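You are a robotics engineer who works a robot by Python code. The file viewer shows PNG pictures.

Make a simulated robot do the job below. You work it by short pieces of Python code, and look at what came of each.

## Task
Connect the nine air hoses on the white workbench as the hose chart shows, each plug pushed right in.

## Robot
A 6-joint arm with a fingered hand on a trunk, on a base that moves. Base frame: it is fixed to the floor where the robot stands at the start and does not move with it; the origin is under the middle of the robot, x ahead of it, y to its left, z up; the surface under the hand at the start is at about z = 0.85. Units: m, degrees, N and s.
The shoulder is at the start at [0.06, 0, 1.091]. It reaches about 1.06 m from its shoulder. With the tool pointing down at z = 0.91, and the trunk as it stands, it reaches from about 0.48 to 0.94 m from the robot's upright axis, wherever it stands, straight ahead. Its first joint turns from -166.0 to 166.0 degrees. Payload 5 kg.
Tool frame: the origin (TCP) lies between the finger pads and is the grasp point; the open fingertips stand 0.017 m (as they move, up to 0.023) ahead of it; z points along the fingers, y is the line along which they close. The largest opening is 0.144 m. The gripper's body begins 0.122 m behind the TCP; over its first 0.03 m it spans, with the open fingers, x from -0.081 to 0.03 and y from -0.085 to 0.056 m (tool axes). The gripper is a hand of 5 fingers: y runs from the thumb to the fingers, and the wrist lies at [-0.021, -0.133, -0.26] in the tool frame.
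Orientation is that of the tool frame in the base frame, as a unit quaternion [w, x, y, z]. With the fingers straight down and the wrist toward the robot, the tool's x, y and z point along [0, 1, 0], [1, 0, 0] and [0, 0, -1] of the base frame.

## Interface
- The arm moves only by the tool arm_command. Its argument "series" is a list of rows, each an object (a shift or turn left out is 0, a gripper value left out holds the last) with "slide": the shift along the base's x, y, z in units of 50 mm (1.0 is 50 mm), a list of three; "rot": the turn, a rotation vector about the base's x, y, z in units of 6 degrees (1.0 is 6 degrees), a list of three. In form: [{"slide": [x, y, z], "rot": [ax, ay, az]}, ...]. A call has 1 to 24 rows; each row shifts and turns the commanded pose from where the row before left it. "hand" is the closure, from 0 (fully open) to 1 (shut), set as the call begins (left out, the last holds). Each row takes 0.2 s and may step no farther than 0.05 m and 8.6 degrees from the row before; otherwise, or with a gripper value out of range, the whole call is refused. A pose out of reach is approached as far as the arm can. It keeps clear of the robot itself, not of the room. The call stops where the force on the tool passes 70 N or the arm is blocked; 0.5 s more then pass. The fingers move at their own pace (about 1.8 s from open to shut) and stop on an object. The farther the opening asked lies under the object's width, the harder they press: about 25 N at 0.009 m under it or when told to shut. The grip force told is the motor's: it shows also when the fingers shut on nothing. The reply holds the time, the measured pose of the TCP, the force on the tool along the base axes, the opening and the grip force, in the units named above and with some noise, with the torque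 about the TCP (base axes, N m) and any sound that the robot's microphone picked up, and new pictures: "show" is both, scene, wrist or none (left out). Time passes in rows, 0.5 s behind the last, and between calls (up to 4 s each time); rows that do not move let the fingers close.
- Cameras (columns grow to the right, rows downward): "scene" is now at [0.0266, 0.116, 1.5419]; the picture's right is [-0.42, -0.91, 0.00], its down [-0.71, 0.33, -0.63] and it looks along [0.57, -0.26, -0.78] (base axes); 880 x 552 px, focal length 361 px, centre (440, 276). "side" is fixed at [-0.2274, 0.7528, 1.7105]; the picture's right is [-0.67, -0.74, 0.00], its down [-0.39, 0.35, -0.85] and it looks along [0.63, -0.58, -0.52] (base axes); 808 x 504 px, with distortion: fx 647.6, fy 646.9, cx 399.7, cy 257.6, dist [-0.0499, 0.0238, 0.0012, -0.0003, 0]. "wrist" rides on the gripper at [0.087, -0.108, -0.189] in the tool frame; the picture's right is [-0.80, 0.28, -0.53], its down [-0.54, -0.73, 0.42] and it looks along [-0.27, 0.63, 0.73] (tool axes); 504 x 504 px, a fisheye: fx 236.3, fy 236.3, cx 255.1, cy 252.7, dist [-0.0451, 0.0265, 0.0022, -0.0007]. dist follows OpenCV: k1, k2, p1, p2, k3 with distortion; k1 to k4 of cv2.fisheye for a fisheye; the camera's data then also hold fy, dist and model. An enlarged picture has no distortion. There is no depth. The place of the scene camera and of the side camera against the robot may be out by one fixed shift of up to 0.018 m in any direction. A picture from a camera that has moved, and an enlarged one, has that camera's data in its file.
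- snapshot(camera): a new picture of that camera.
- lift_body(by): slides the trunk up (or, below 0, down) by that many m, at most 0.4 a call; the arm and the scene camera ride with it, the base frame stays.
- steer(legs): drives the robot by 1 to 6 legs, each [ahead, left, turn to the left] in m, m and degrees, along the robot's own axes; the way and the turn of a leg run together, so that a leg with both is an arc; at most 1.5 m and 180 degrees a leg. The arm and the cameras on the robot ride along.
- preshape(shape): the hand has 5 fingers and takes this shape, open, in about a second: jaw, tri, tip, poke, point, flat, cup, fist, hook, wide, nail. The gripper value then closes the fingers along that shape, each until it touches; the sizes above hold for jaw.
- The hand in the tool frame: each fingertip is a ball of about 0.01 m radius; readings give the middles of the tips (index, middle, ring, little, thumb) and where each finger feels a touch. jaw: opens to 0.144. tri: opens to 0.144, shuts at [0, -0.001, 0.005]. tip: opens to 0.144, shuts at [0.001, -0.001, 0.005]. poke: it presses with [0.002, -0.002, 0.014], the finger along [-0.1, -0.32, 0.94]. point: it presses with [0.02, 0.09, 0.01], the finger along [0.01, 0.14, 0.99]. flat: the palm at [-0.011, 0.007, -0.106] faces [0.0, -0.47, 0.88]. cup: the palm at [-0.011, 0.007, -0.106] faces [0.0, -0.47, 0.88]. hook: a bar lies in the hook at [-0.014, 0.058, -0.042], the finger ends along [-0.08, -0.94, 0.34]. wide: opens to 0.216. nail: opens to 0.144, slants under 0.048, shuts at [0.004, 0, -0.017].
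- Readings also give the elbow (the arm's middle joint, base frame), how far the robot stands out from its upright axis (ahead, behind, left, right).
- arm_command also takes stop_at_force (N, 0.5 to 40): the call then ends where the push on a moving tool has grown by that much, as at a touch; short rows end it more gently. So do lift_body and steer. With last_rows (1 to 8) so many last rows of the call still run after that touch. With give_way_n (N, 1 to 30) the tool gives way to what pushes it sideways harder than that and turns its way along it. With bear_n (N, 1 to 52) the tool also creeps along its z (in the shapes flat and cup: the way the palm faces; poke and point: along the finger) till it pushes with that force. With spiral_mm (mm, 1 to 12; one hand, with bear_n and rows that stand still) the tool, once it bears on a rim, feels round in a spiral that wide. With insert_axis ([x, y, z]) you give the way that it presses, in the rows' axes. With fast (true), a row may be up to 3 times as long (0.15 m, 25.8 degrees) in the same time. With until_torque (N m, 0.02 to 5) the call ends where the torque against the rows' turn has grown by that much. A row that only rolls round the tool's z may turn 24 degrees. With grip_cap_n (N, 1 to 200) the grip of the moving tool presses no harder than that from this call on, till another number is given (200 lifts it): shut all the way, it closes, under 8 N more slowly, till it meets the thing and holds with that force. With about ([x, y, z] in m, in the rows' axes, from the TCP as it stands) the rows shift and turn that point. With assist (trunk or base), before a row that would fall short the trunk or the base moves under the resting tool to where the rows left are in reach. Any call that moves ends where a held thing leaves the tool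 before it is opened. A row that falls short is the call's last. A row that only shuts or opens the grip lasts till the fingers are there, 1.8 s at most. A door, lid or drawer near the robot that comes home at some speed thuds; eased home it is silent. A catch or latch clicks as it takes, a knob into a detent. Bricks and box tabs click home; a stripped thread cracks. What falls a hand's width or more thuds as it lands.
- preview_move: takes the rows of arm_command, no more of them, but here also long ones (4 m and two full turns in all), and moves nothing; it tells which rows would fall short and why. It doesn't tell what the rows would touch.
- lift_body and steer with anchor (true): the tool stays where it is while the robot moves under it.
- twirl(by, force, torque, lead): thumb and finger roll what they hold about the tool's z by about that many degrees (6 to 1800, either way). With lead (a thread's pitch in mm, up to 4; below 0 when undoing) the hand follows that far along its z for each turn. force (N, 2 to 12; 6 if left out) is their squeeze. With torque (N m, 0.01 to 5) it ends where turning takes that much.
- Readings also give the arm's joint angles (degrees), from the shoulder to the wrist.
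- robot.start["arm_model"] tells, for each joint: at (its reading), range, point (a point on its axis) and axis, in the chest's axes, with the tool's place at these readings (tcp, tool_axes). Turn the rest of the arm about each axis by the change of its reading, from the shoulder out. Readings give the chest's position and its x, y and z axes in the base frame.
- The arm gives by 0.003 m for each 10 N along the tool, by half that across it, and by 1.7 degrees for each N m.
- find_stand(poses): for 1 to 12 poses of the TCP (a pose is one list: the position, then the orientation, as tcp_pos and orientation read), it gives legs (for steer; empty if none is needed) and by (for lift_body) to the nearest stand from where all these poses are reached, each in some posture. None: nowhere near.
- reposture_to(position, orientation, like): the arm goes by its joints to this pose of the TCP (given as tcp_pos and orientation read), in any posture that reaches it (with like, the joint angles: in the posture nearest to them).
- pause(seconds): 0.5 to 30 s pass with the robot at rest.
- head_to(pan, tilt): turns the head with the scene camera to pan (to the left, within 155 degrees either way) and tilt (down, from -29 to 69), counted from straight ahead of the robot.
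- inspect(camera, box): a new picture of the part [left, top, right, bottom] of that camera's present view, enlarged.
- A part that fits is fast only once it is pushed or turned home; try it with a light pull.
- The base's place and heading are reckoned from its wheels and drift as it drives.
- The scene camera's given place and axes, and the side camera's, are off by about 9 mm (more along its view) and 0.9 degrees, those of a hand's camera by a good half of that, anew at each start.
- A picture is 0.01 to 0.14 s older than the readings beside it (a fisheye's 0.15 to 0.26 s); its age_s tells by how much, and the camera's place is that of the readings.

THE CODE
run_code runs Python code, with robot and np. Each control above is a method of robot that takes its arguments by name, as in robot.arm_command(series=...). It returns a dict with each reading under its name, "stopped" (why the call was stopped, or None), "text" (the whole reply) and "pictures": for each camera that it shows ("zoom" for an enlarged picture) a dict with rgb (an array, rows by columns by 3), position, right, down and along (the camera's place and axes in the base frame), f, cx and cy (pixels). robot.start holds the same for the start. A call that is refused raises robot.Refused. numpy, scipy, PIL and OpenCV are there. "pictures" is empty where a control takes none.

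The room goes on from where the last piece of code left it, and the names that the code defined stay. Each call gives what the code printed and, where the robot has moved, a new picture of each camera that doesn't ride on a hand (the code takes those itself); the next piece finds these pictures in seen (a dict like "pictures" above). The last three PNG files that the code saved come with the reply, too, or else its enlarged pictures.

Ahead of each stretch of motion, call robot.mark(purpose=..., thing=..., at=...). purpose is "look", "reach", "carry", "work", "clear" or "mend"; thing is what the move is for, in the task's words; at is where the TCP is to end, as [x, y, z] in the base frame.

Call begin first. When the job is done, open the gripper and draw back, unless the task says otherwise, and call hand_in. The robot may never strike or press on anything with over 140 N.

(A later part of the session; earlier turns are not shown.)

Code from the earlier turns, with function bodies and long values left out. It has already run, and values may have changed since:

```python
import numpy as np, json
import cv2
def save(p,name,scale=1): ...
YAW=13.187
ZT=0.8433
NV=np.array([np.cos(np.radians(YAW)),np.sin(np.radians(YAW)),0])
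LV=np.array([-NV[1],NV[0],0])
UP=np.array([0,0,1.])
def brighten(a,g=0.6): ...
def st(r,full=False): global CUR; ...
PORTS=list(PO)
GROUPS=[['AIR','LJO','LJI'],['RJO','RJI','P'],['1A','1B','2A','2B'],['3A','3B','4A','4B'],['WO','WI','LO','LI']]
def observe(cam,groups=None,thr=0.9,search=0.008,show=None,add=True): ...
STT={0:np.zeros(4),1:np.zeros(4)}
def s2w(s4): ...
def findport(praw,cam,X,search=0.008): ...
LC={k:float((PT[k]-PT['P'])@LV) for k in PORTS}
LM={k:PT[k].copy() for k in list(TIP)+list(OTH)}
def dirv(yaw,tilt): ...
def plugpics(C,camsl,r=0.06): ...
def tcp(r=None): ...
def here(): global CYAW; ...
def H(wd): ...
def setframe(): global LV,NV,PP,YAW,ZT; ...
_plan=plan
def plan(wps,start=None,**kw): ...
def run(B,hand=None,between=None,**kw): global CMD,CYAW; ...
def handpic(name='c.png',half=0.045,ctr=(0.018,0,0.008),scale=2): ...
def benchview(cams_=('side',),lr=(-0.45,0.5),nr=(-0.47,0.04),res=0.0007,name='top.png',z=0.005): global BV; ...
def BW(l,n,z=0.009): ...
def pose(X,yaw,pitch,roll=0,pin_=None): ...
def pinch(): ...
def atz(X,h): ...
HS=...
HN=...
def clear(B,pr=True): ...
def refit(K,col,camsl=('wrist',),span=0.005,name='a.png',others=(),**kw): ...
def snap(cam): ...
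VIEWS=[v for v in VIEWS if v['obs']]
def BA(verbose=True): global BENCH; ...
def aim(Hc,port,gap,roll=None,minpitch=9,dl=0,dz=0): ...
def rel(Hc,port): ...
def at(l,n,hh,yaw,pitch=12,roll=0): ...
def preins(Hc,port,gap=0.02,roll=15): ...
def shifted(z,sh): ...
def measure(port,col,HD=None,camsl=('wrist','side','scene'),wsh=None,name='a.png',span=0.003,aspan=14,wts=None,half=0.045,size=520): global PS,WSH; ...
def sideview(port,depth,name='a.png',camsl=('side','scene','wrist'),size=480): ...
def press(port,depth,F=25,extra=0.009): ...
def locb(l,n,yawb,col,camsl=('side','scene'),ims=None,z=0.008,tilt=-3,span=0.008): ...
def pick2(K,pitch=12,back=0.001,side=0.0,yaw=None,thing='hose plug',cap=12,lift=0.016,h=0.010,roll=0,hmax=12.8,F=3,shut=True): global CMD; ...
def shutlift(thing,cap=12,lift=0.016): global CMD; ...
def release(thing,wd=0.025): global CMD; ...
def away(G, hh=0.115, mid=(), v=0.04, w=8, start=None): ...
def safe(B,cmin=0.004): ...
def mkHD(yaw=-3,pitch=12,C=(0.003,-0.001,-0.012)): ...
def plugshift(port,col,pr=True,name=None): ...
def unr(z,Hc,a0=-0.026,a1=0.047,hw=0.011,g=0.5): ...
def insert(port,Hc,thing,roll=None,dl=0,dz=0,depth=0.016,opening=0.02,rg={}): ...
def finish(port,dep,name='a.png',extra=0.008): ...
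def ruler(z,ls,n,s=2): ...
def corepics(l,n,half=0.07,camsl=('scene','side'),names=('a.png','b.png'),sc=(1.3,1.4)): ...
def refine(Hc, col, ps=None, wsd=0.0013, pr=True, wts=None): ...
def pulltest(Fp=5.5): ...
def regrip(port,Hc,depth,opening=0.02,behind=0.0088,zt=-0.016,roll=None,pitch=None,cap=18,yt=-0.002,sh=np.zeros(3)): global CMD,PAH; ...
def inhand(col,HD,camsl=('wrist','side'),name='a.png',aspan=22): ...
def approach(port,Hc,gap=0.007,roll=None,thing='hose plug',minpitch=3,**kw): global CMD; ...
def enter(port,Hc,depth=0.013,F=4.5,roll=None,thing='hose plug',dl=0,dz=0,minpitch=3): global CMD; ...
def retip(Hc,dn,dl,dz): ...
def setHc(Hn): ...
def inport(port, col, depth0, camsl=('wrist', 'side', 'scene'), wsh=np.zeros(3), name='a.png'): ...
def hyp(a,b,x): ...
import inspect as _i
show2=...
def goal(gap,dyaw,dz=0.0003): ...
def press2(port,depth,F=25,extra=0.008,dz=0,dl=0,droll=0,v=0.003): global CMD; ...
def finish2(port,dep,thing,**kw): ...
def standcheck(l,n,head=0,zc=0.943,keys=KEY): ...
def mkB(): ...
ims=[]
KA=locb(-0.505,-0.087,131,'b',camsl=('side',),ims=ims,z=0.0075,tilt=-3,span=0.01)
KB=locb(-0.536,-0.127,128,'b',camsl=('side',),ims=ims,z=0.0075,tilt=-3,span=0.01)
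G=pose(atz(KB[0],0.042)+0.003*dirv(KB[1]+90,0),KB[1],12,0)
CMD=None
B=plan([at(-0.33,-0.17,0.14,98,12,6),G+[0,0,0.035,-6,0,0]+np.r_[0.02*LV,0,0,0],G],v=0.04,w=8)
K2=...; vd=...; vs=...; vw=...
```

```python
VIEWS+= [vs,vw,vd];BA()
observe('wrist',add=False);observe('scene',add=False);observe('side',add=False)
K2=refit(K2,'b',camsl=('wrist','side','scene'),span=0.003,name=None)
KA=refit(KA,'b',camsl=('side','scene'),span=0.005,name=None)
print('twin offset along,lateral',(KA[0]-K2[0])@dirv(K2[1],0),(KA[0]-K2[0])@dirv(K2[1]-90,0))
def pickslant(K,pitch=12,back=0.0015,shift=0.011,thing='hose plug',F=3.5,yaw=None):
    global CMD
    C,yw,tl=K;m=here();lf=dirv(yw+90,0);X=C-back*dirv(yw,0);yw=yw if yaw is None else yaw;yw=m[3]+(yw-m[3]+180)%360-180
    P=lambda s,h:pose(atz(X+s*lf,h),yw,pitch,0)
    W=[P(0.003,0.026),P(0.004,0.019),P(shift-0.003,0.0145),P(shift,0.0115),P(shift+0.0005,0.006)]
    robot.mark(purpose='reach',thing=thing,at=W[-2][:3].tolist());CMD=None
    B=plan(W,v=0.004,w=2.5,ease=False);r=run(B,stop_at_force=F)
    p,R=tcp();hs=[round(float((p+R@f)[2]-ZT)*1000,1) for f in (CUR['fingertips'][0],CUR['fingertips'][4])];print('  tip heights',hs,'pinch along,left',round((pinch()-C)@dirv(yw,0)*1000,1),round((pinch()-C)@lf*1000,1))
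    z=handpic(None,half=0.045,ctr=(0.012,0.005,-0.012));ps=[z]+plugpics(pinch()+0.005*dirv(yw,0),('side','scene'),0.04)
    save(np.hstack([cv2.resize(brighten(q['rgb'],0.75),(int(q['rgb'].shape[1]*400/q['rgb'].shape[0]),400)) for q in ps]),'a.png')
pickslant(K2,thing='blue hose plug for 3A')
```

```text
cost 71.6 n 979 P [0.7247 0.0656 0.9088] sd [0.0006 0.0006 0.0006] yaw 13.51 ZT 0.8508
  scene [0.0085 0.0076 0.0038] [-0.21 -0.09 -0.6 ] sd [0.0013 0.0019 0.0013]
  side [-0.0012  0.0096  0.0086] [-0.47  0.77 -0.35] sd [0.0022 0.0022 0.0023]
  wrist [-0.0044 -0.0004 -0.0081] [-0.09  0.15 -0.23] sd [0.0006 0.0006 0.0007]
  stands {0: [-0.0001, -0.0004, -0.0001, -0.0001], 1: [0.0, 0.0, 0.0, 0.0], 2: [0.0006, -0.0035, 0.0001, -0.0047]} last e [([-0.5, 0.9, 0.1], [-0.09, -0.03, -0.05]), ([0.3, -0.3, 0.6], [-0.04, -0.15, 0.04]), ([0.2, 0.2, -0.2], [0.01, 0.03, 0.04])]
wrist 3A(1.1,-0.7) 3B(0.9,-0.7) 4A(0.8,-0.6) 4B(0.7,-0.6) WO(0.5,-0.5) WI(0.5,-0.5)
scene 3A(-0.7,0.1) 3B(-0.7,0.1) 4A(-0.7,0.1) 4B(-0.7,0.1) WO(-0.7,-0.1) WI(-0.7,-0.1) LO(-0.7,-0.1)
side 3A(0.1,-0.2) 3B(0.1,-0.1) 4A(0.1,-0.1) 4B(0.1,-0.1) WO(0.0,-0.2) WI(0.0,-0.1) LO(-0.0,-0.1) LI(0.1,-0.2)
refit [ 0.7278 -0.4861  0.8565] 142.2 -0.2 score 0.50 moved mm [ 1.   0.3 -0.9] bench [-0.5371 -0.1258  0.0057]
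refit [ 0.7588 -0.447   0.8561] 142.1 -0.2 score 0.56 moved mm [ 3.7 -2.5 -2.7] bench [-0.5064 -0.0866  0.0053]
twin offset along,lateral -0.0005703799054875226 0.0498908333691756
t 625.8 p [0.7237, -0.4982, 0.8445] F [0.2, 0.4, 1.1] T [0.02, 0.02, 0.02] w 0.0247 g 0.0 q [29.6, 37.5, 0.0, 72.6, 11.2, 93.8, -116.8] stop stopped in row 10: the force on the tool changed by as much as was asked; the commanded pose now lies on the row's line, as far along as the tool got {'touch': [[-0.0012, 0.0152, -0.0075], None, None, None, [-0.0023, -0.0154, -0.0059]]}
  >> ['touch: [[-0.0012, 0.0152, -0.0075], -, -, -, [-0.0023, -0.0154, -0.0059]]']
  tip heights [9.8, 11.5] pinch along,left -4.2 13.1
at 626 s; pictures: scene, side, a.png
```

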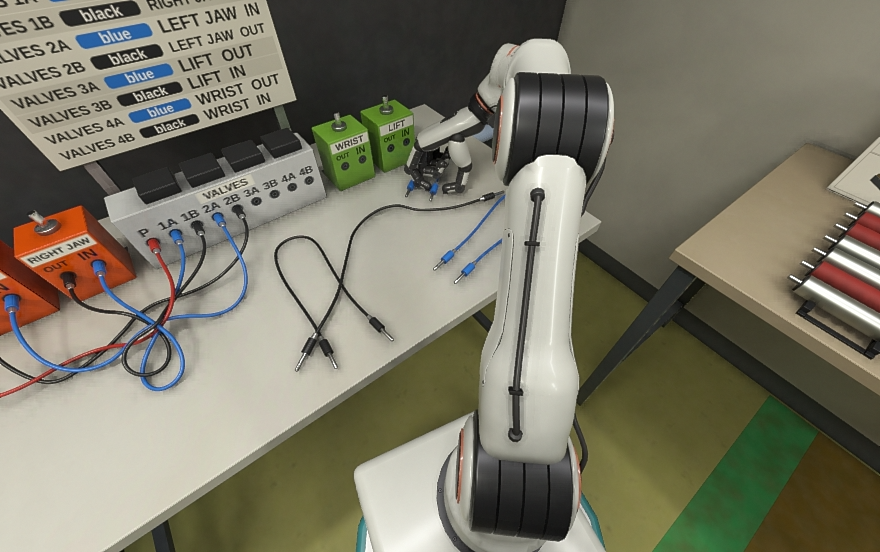

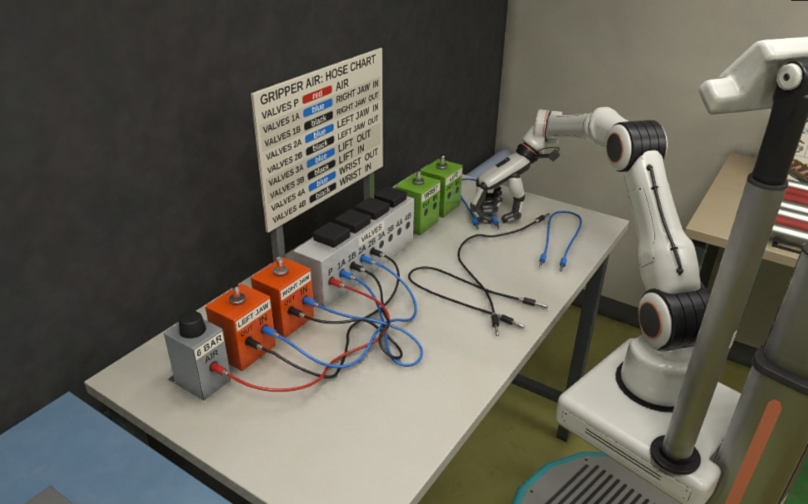

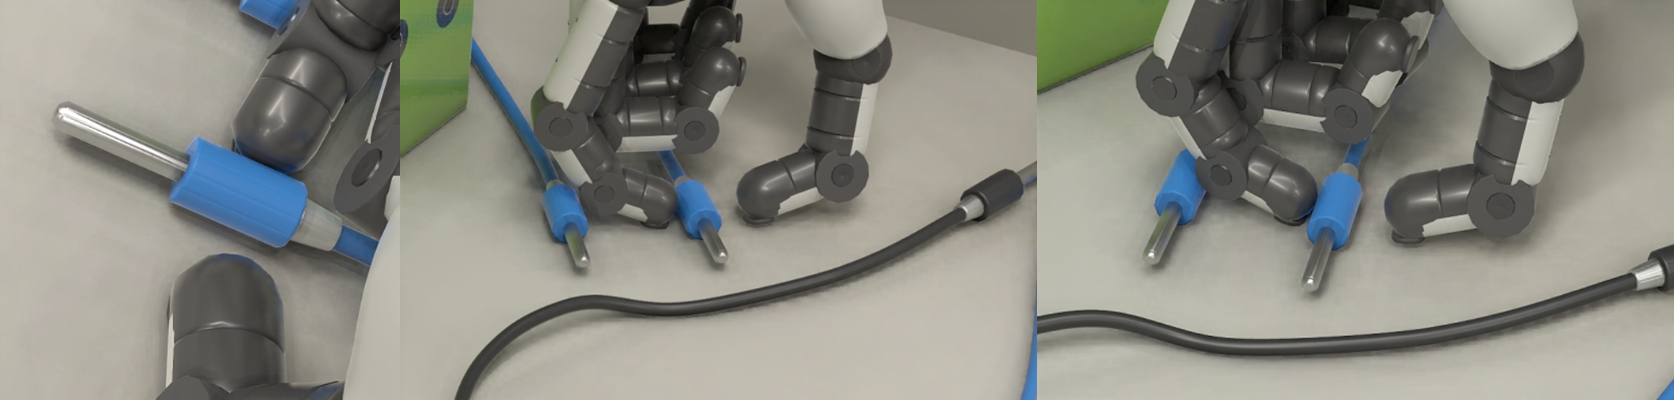

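```python
shutlift('blue hose plug to 3A',cap=13,lift=0.018)
Hc=inhand('b',mkHD(-2,12,C=(0.006,-0.001,-0.013)),camsl=('wrist','side','scene'))
```

```text
t 627.9 p [0.7235, -0.4969, 0.8428] F [-0.4, -0.5, 3.5] T [-0.02, -0.02, 0.04] w 0.0093 g 4.9 q [29.6, 37.6, 0.0, 72.7, 11.3, 93.7, -116.8] stop None {'touch': [[0.0021, 0.0062, -0.0116], None, None, None, [0.0027, -0.0088, -0.0136]]}
  tips [0.0037, 0.0132, -0.0169] [0.0021, -0.0179, -0.0177] ['touch: [[0.0021, 0.0062, -0.0116], -, -, -, [0.0027, -0.0088, -0.0136]]']
t 629.0 p [0.7239, -0.4985, 0.8614] F [-0.1, 0.6, 0.3] T [-0.01, 0.02, 0.03] w 0.0076 g 5.9 q [29.6, 36.7, 0.0, 71.5, 10.2, 95.8, -116.4] stop None {'touch': [[0.0031, 0.0054, -0.0147], None, None, None, [0.0026, -0.0096, -0.0147]]}
  >> ['touch: [[0.0031, 0.0054, -0.0147], -, -, -, [0.0026, -0.0096, -0.0147]]']
  err mm [ 0.4 -1.6  0.6] deg [0.   0.11 0.04]
fit3 C [ 0.0058 -0.001  -0.0104] yaw -5.6 pitch 11.5 scores [0.78, 0.59, 0.59] alt []
at 629 s; pictures: scene, side, a.png
```

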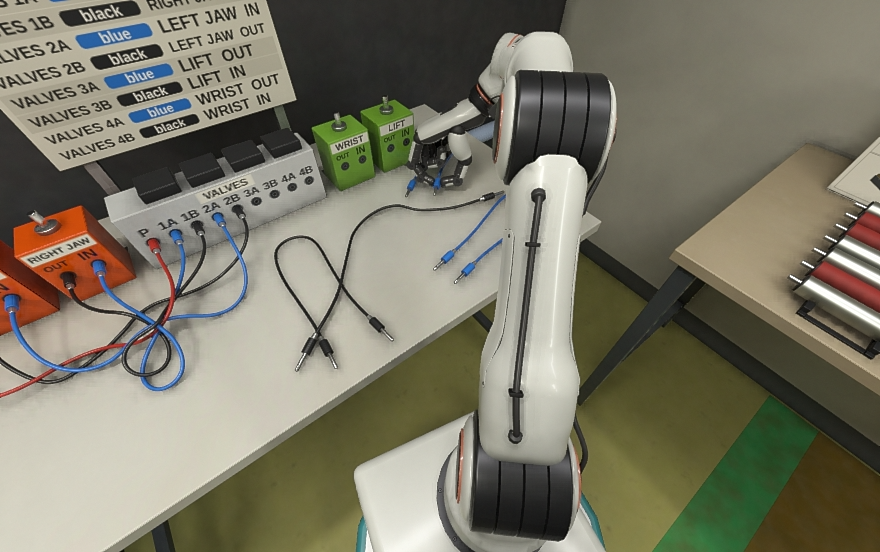

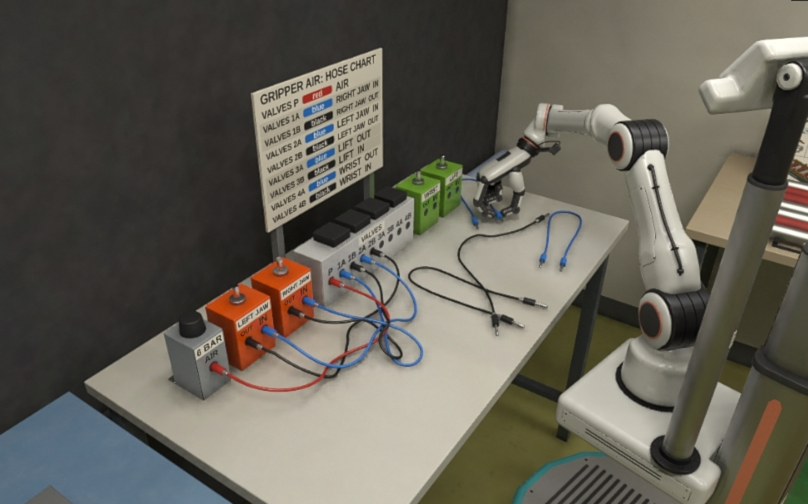

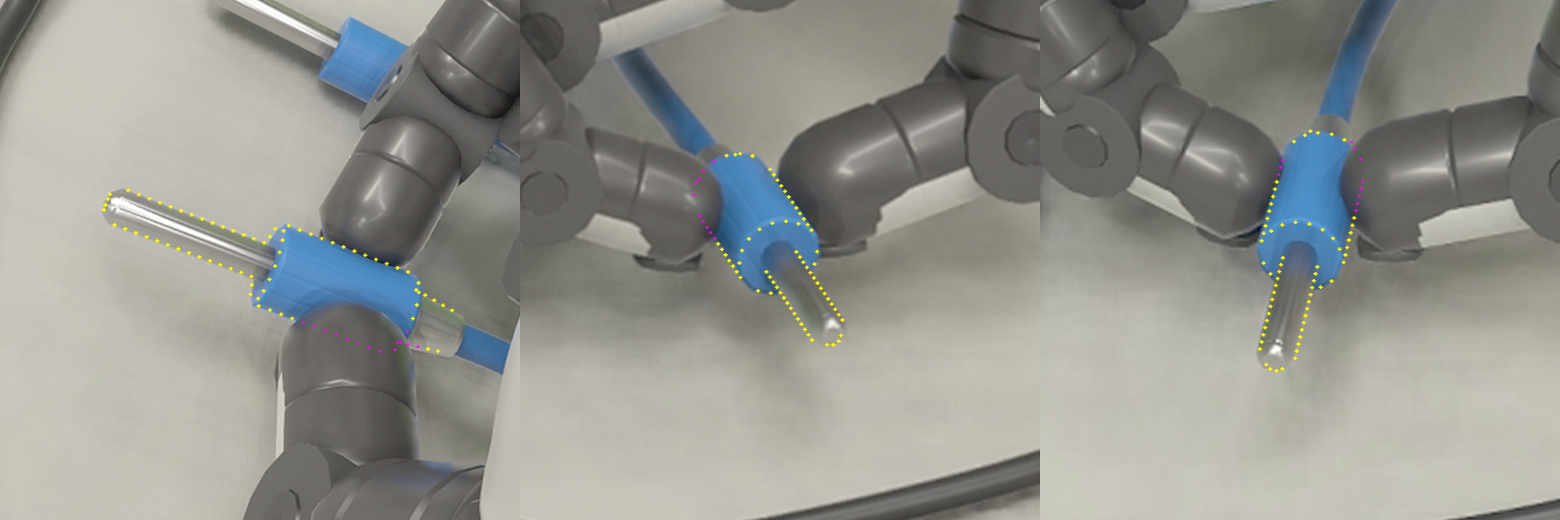

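```python
HD=dict(Hc)
B=plan([at(-0.51,-0.17,0.07,138,16,1),at(-0.41,-0.235,0.14,124,22,4),at(-0.30,-0.25,0.17,102,24,8)],v=0.03,w=7)
if safe(B):
    robot.mark(purpose='carry',thing='blue hose plug to 3A',at=preins(HD,'3A',0.022,18)[:3].tolist())
    r=run(B,grip_cap_n=16)
    o=benchview(('side','scene'),lr=(-0.8,-0.1),nr=(-0.45,0.1),res=0.0007)
```

```text
rows 12 end q [ 15. -16.   0. 117.  14.  74. -50.] err 0.0000 margins [134.  68.  30. 149.  67.  56.] j6min 74 maxstep 12.0 wrist n max -0.190
  clearance to boxes [('lit', 40), ('ring', 53), ('mid', 63)] to bench [('thIP', 17), ('thTip', 17)]
PREVIEW: every row is in reach
t 632.1 p [0.5477, -0.2809, 1.0037] F [-0.7, 0.5, -0.4] T [-0.04, 0.02, 0.07] w 0.0066 g 7.3 q [15.3, -15.7, 0.0, 117.1, 13.9, 74.7, -50.1] stop None {'touch': [[0.0038, 0.0058, -0.0141], None, None, None, [0.0033, -0.0087, -0.0143]]}
  >> ['touch: [[0.0038, 0.0058, -0.0141], -, -, -, [0.0033, -0.0087, -0.0143]]']
  err mm [-2.   0.5 -0.6] deg [ 0.1  -0.28  0.12]
at 633 s; pictures: scene, side, top0.png, top1.png
```

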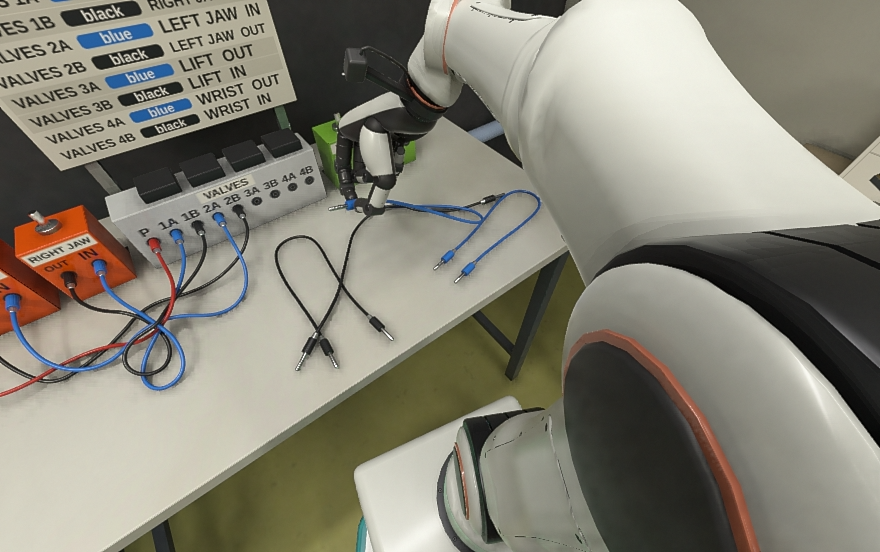

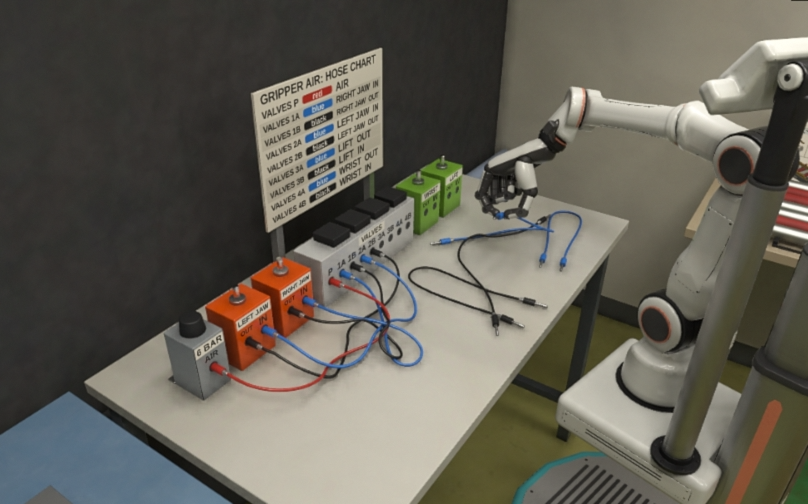

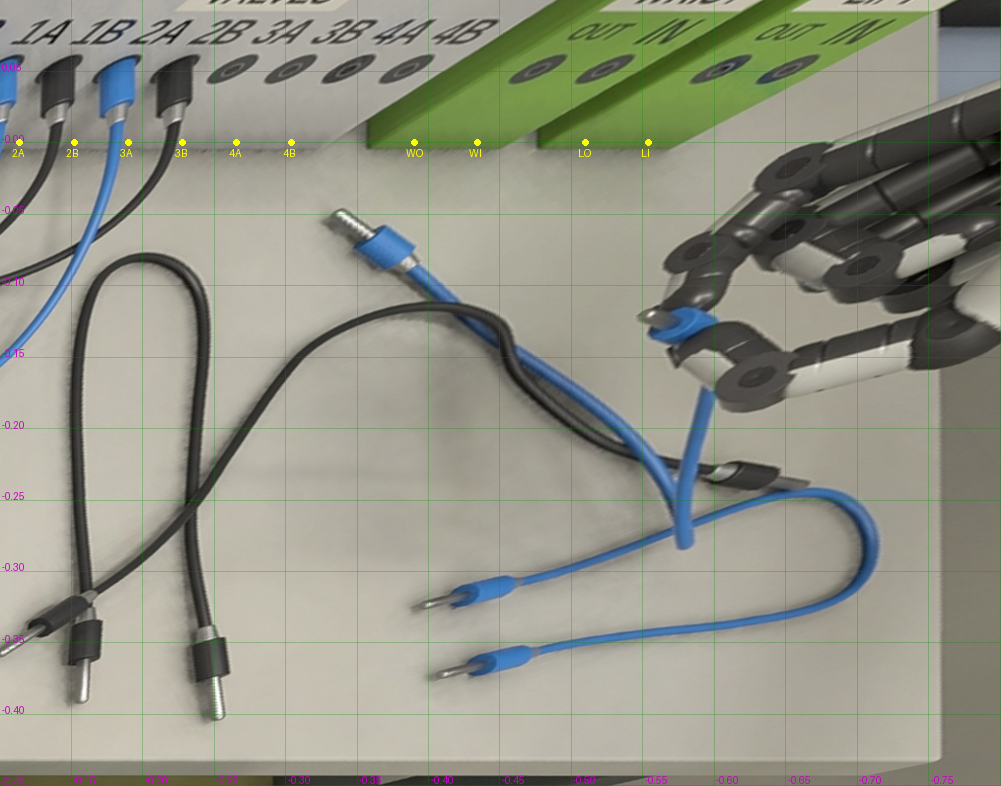

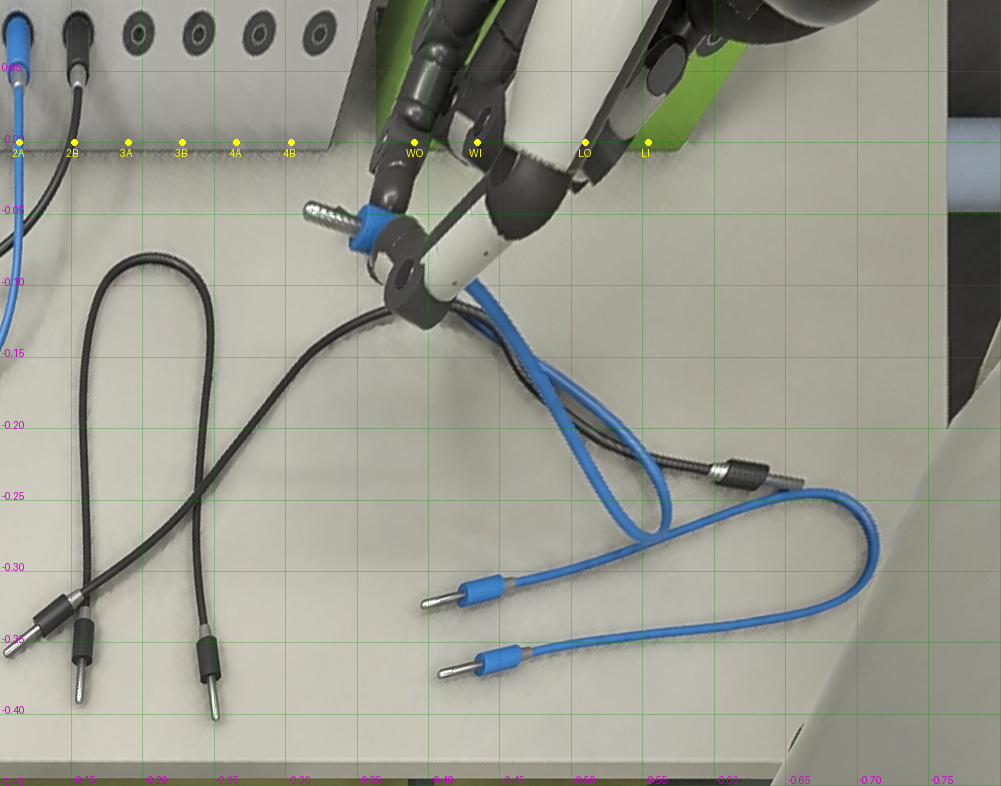

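```python
zs=plugpics(BW(-0.46,-0.16,0.03),('side','scene','wrist'),0.11)
for z,n in zip(zs,'abc'): save(brighten(z['rgb'],0.7),n+'.png',1.4)
```

```text
at 633 s; pictures: a.png, b.png, c.png
```

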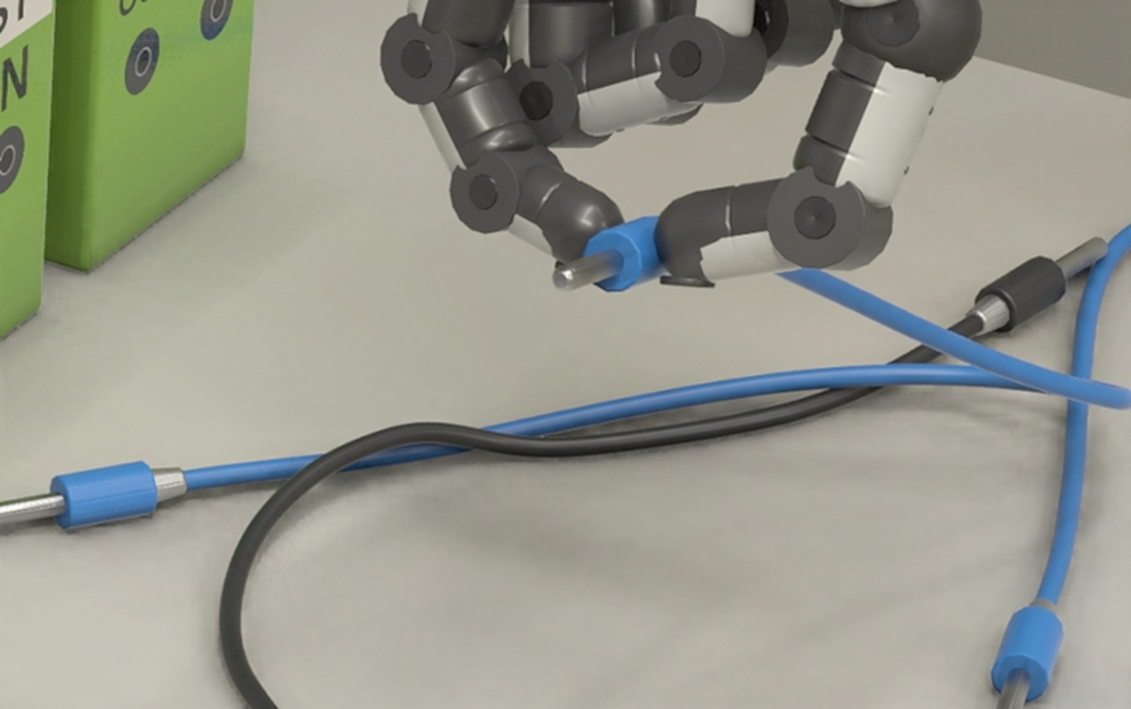

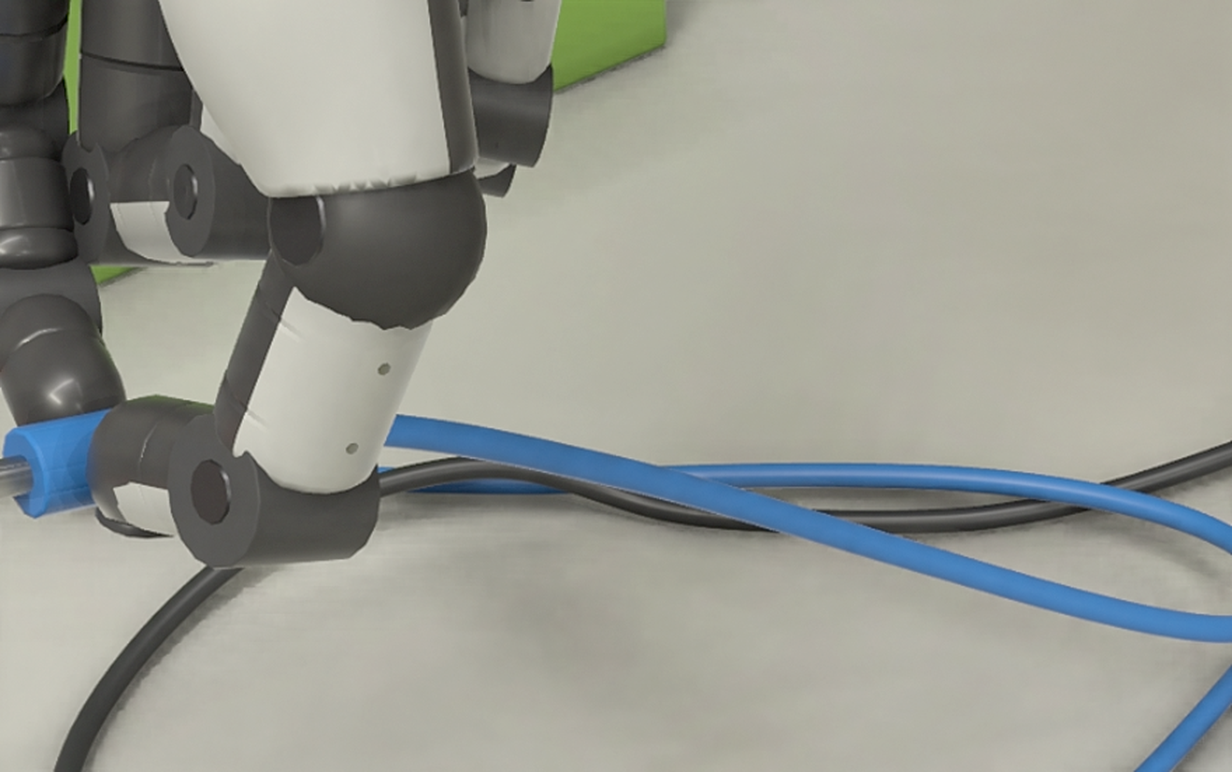

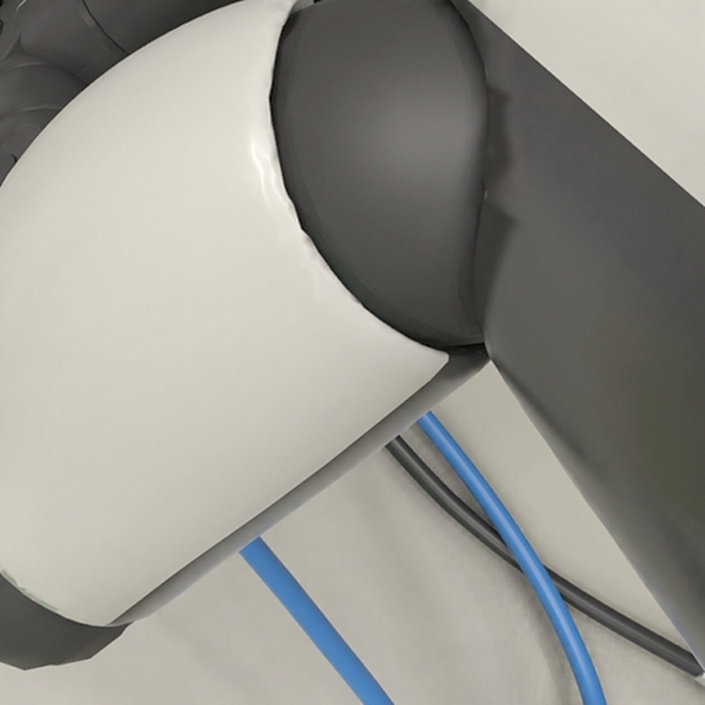

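```python
for th in (-90,-70,-50,-35,-20,0,20,35,50,70,90):
    out=[]
    for pitch,roll in((13,0),(20,0),(20,6),(13,8)):
        for d in np.arange(0.03,0.16,0.003):
            if clear([at(-0.36,-d,0.0105+0.0002*roll,YAW+th,pitch,roll)],pr=False)>0.006: break
        out.append(round(d*1000))
    print(th,out,'pin needs',round(42*np.cos(np.radians(th))+3),'U gives',round(260-250*np.cos(np.radians(th))))
print(list(zip(HN,HS.round(3).tolist())))
```

```text
-90 [105, 111, 87, 69] pin needs 3 U gives 260
-70 [78, 78, 66, 66] pin needs 17 U gives 174
-50 [57, 57, 54, 54] pin needs 30 U gives 99
-35 [45, 45, 45, 45] pin needs 37 U gives 55
-20 [36, 33, 33, 33] pin needs 42 U gives 25
0 [30, 30, 30, 30] pin needs 45 U gives 10
20 [36, 33, 33, 36] pin needs 42 U gives 25
35 [51, 48, 48, 54] pin needs 37 U gives 55
50 [63, 60, 63, 66] pin needs 30 U gives 99
70 [78, 75, 78, 81] pin needs 17 U gives 174
90 [84, 84, 87, 87] pin needs 3 U gives 260
[('cam', [0.087, -0.108, -0.189, 0.028]), ('thIP', [0.0, -0.05, -0.021, 0.014]), ('thTip', [0.003, -0.022, -0.018, 0.012]), ('ixTip', [0.004, 0.02, -0.016, 0.01]), ('ixDIP', [0.004, 0.046, -0.025, 0.011]), ('ixPIP', [0.006, 0.062, -0.055, 0.012]), ('thMCP', [0.004, -0.052, -0.06, 0.015]), ('thenar', [0.008, -0.042, -0.088, 0.024]), ('ixMCP', [0.012, 0.035, -0.1, 0.018]), ('palm', [0.005, -0.02, -0.13, 0.028]), ('flange', [-0.021, -0.08, -0.19, 0.042]), ('wrist', [-0.021, -0.133, -0.26, 0.06]), ('mid', [-0.018, 0.05, -0.055, 0.012]), ('ring', [-0.04, 0.045, -0.06, 0.012]), ('lit', [-0.065, 0.04, -0.072, 0.012]), ('lit2', [-0.065, 0.0, -0.075, 0.012])]
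at 633 s; pictures: none, as the robot has not moved
```

```python
B=plan([at(-0.295,-0.225,0.235,88,26,10),at(-0.26,-0.19,0.25,55,26,13),at(-0.225,-0.155,0.20,28,22,16)],v=0.028,w=7)
if safe(B):
    r=run(B,grip_cap_n=16)
    o=benchview(('side','scene'),lr=(-0.8,-0.1),nr=(-0.45,0.1),res=0.0007)
```

```text
rows 13 end q [-22. -10.   0. 106. -44.  77.  79.] err 0.0000 margins [142.  64.  30. 120.  87.  93.] j6min 67 maxstep 13.0 wrist n max -0.282
  clearance to boxes [('ixDIP', 152), ('ixTip', 157), ('ixPIP', 165)] to bench [('ixTip', 158), ('ixDIP', 160)]
PREVIEW: every row is in reach
t 636.4 p [0.6271, -0.1856, 1.0347] F [0.3, -0.1, -0.3] T [0.02, 0.0, 0.02] w 0.0071 g 6.7 q [-22.1, -10.6, 0.0, 106.5, -43.7, 76.4, 79.0] stop None {'touch': [[0.0041, 0.0059, -0.0143], None, None, None, [0.0033, -0.0089, -0.0145]]}
  >> ['touch: [[0.0041, 0.0059, -0.0143], -, -, -, [0.0033, -0.0089, -0.0145]]']
  err mm [-0.3 -0.7  0.2] deg [ 0.35  0.26 -0.03]
at 638 s; pictures: scene, side, top0.png, top1.png
```

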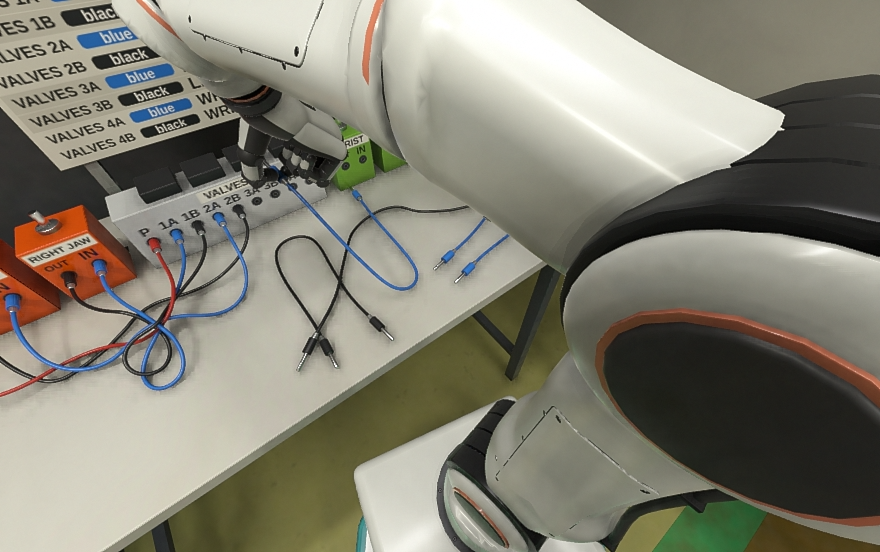

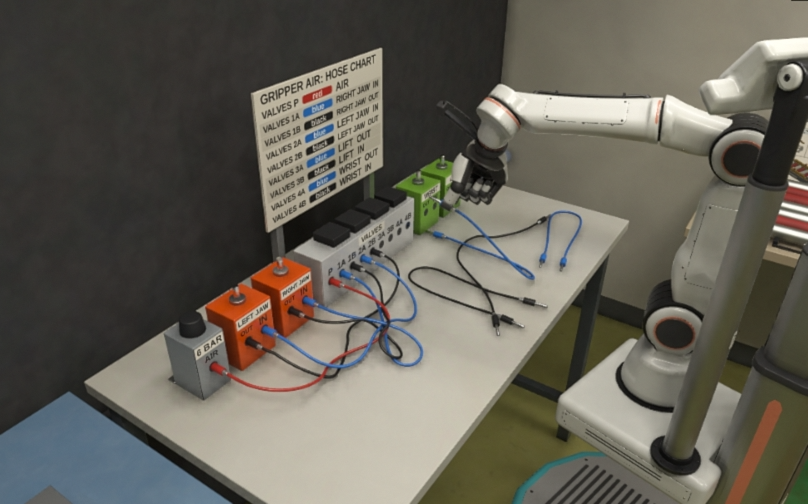

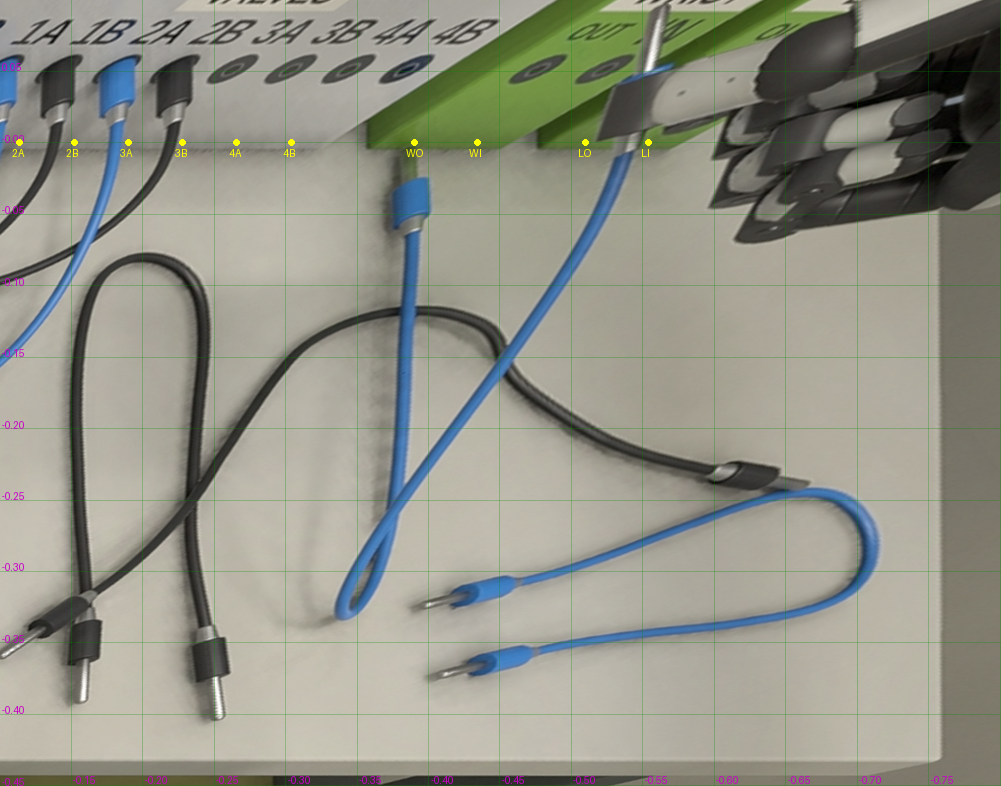

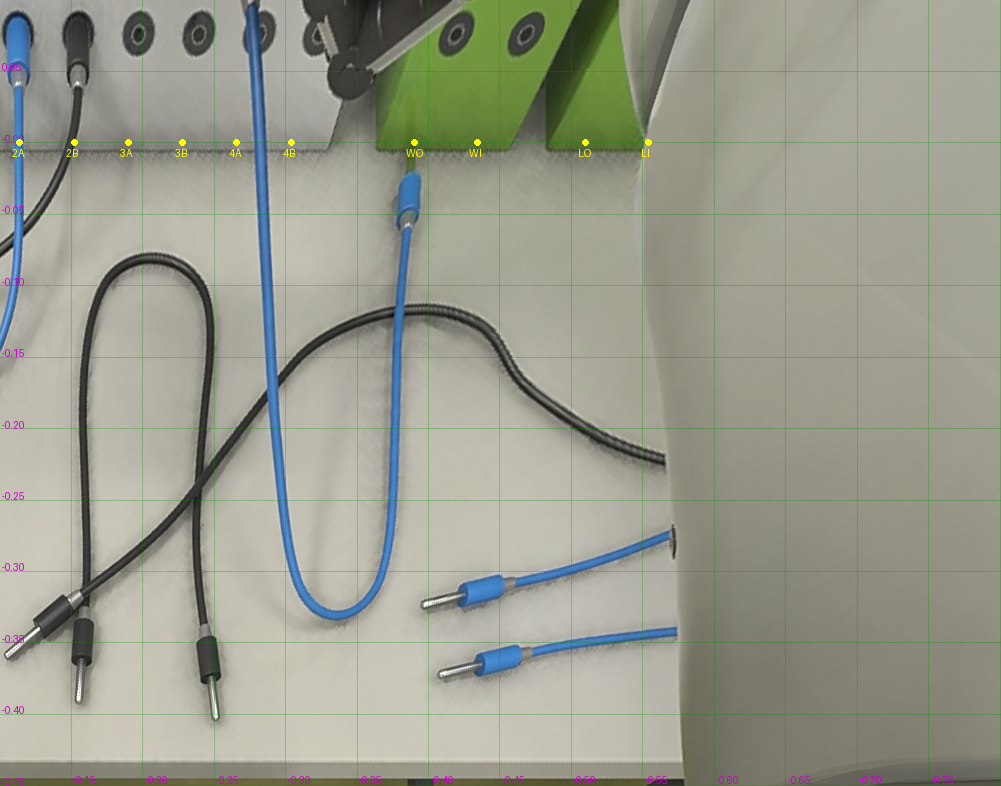

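```python
HD=mkHD(-5,10,C=(0.006,-0.001,-0.0105))
Gp=preins(HD,'3A',gap=0.022,roll=18)+[0,0,.001,0,0,0]
B=plan([at(-0.2,-0.125,0.125,17,16,17),Gp+np.r_[-0.016*NV+0.008*UP,1,1,0],Gp],v=0.025,w=6)
if safe(B):
    r=run(B,grip_cap_n=16)
    sh,sc,_=plugshift('2B','k')
    Hc=measure('3A','b',HD,wsh=sh,name='b.png')
    Hm=refine(Hc,'b');Hm['e']=rel(Hm,'3A');show2(Hm)
```

```text
rows 8 end q [-25.  19.   0.  88. -47.  87.  92.] err 0.0000 margins [138.  74.  41. 117.  77.  78.] j6min 77 maxstep 5.0 wrist n max -0.122
  clearance to boxes [('thenar', 52), ('thIP', 54), ('thTip', 55)] to bench [('ixDIP', 47), ('ixTip', 48)]
PREVIEW: every row is in reach
t 641.2 p [0.7023, -0.132, 0.8995] F [0.1, 0.3, 0.0] T [0.04, -0.01, 0.02] w 0.0066 g 7.1 q [-25.1, 18.9, 0.0, 87.9, -46.7, 87.6, 91.7] stop None {'touch': [[0.0024, 0.0051, -0.0128], None, None, None, [0.0039, -0.0078, -0.0144]]}
  >> ['touch: [[0.0024, 0.0051, -0.0128], -, -, -, [0.0039, -0.0078, -0.0144]]']
  err mm [0.4 0.2 0.8] deg [-0.2  -0.23  0.13]
plugshift 2B n -0.7 s -0.2 score 0.74 n,l,z [-0.7 -0.2  0. ]
   side port off l 0.2 z -0.2 (0.99)
   scene port off l -0.6 z 0.1 (0.86)
fit3 C [ 0.0067 -0.0021 -0.0102] yaw -6.1 pitch 3.4 scores [0.63, 0.22, 0.33] alt [(0.199, [-0.2, 0.8, 4.3])]
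  tip n,l,z [-21.    0.4   6.6] axis yaw -1.0 tilt 6.4
refine C [ 0.0066 -0.0019 -0.0097] yaw -6.2 pitch 3.2 wrist shift n,l,z [-0.  -0.   0.6] scores [0.55, 0.24, 0.36]
  tip n,l,z [-21.1   0.3   6.9] axis yaw -1.1 tilt 6.6
at 642 s; pictures: scene, side, b.png, a.png
```

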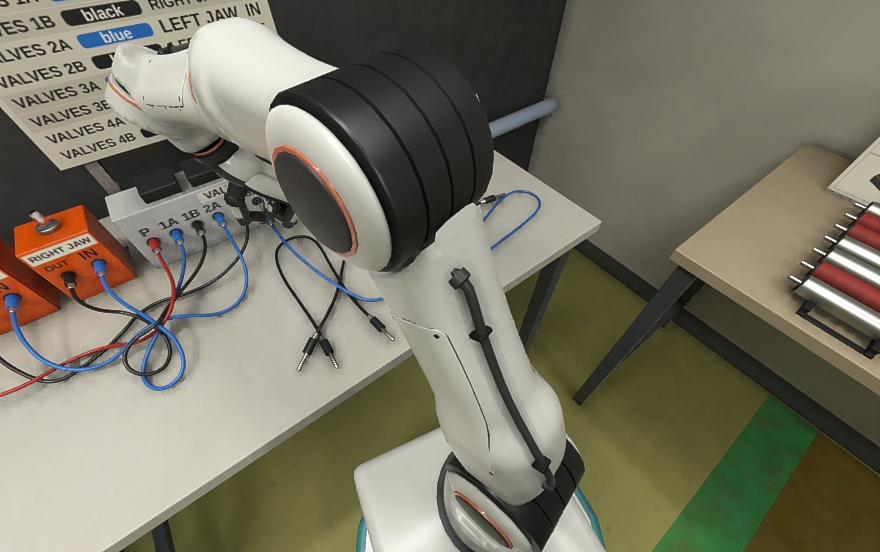

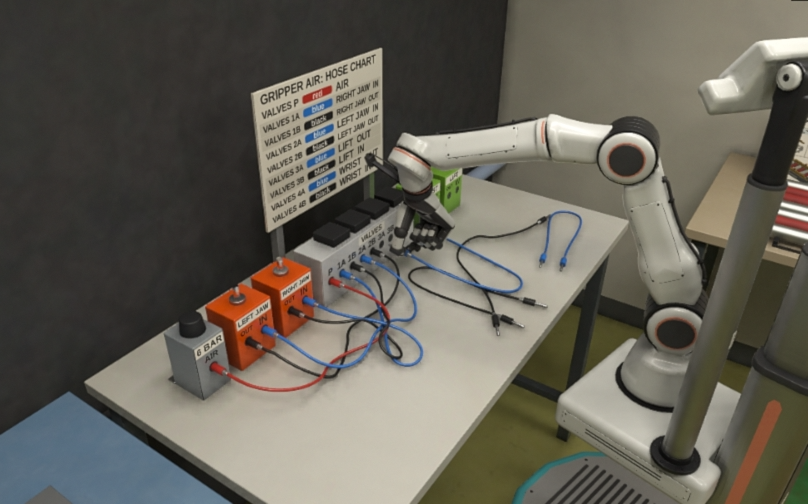

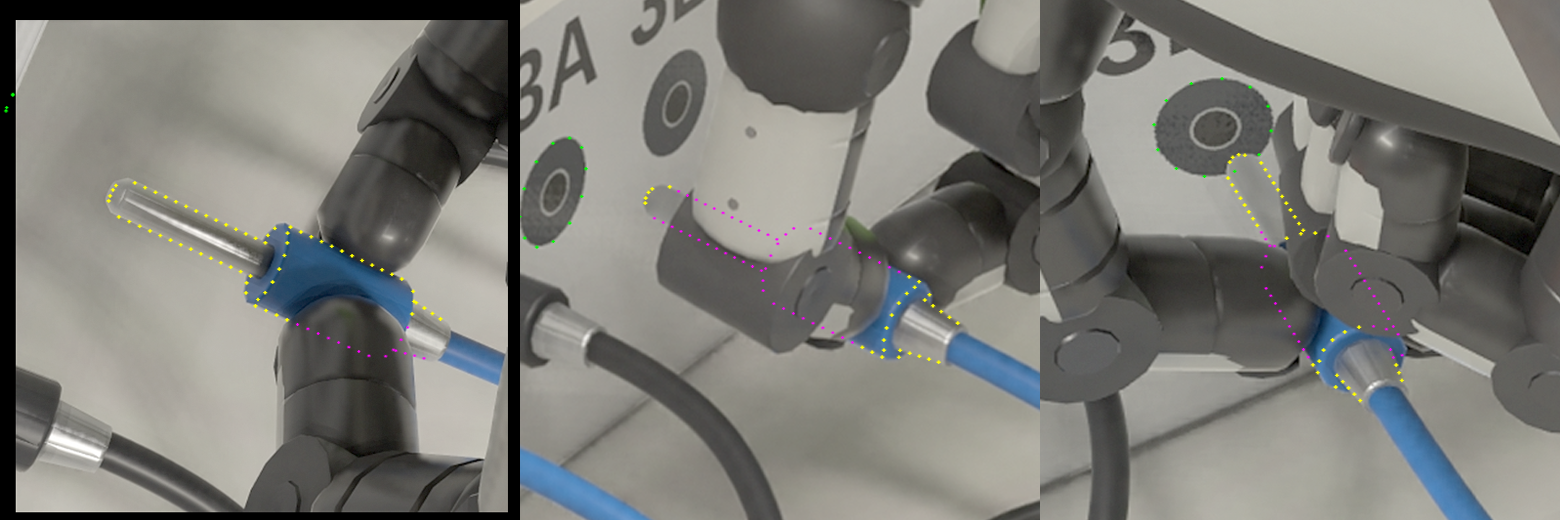

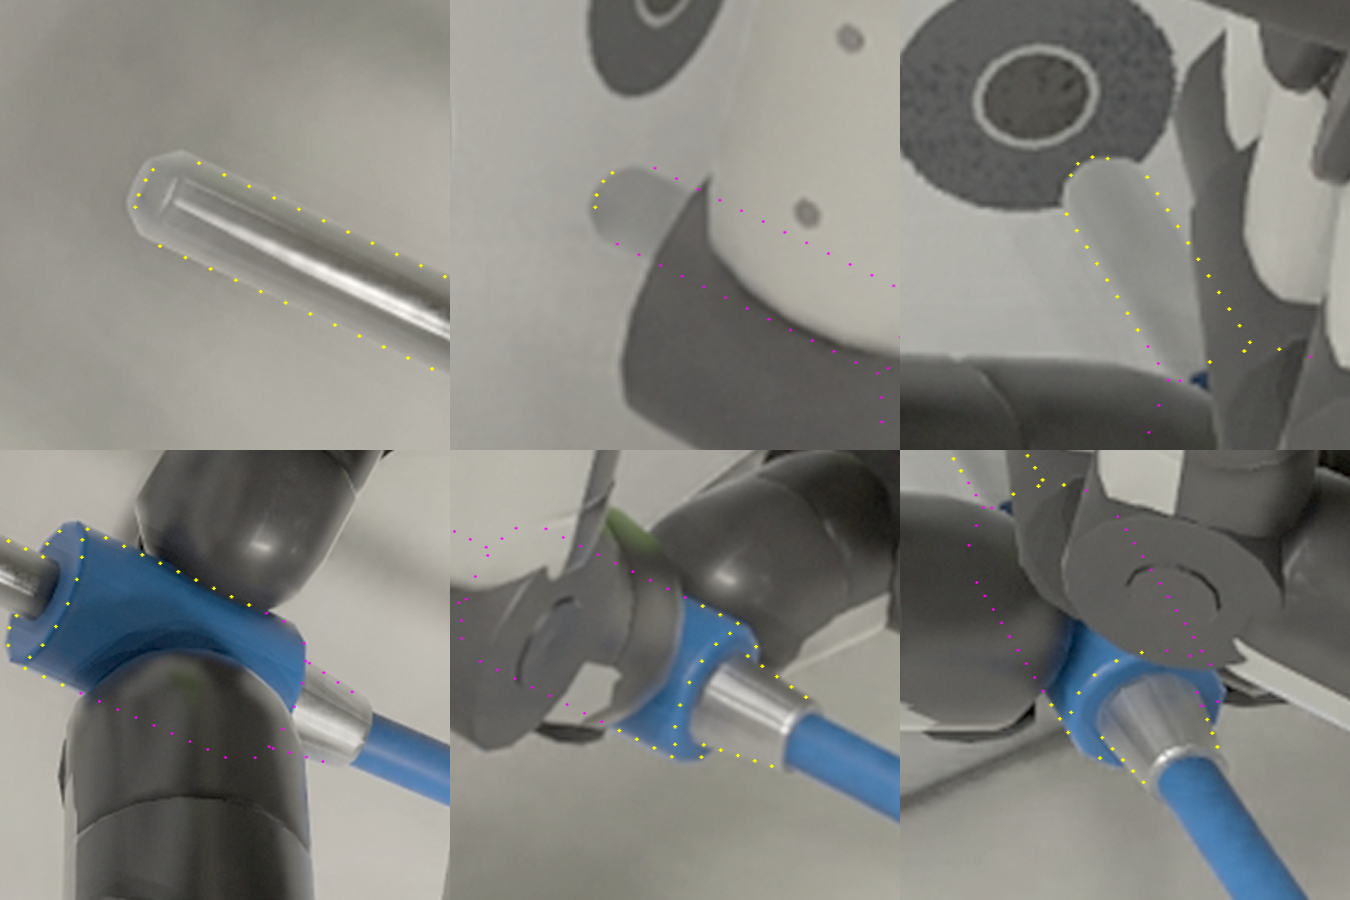

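```python
def closein(port,Hm,col,ref,refcol,thing,gap=0.008,roll=18,minpitch=3,dz=-0.0005):
    global Hc,sh
    G1=aim(Hm,port,gap,roll,minpitch=minpitch,dz=dz);m=here();G1[3]=m[3]+(G1[3]-m[3]+180)%360-180
    B=_plan([G1],start=m,v=0.005,w=2.5,ease=False,nmin=2)
    if not safe(B): return None
    robot.mark(purpose='work',thing=thing+' into '+port,at=(G1[:3]+0.024*NV).tolist())
    r=run(B,stop_at_force=5)
    sh=plugshift(ref,refcol)[0] if ref else None
    Hc=measure(port,col,Hm,wsh=sh,span=0.0015,aspan=7,name=None)
    Hn=refine(Hc,col);Hn['e']=rel(Hn,port);show2(Hn);return Hn
Hm=closein('3A',Hm,'b','2B','k','blue hose plug')
```

```text
rows 3 end q [-24.  25.   0.  80. -48.  95.  84.] err 0.0000 margins [139.  93.  59. 116.  69.  80.] j6min 87 maxstep 3.0 wrist n max -0.085
  clearance to boxes [('thenar', 31), ('thMCP', 37), ('thIP', 38)] to bench [('ixDIP', 44), ('ixTip', 46)]
PREVIEW: every row is in reach
t 642.5 p [0.7146, -0.1304, 0.8959] F [0.0, 0.4, -0.6] T [-0.05, 0.05, 0.0] w 0.0066 g 7.0 q [-24.2, 24.2, 0.0, 80.4, -47.9, 94.8, 84.8] stop None {'touch': [[0.0032, 0.005, -0.013], None, None, None, [0.0039, -0.0082, -0.0144]]}
  >> ['touch: [[0.0032, 0.005, -0.013], -, -, -, [0.0039, -0.0082, -0.0144]]']
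  err mm [ 0.6 -0.5 -0.3] deg [0.12 0.33 0.  ]
plugshift 2B n 0.7 s -1.3 score 0.74 n,l,z [ 0.7 -1.3 -0.1]
   side port off l 0.1 z -0.2 (0.98)
   scene port off l -0.6 z 0.2 (0.81)
fit3 C [ 0.0049 -0.0027 -0.0092] yaw -4.7 pitch 3.0 scores [0.56, 0.21, 0.35] alt [(0.006, [-0.2, 0.6, 3.0]), (0.091, [-0.3, 1.0, 5.3])]
  tip n,l,z [-9.1 -0.6 -1.7] axis yaw -2.0 tilt 1.8
refine C [ 0.0048 -0.0026 -0.0088] yaw -4.6 pitch 3.0 wrist shift n,l,z [ 0.2 -0.1  0.4] scores [0.48, 0.21, 0.36]
  tip n,l,z [-9.  -0.8 -1.7] axis yaw -2.1 tilt 1.7
at 643 s; pictures: scene, side, a.png
```

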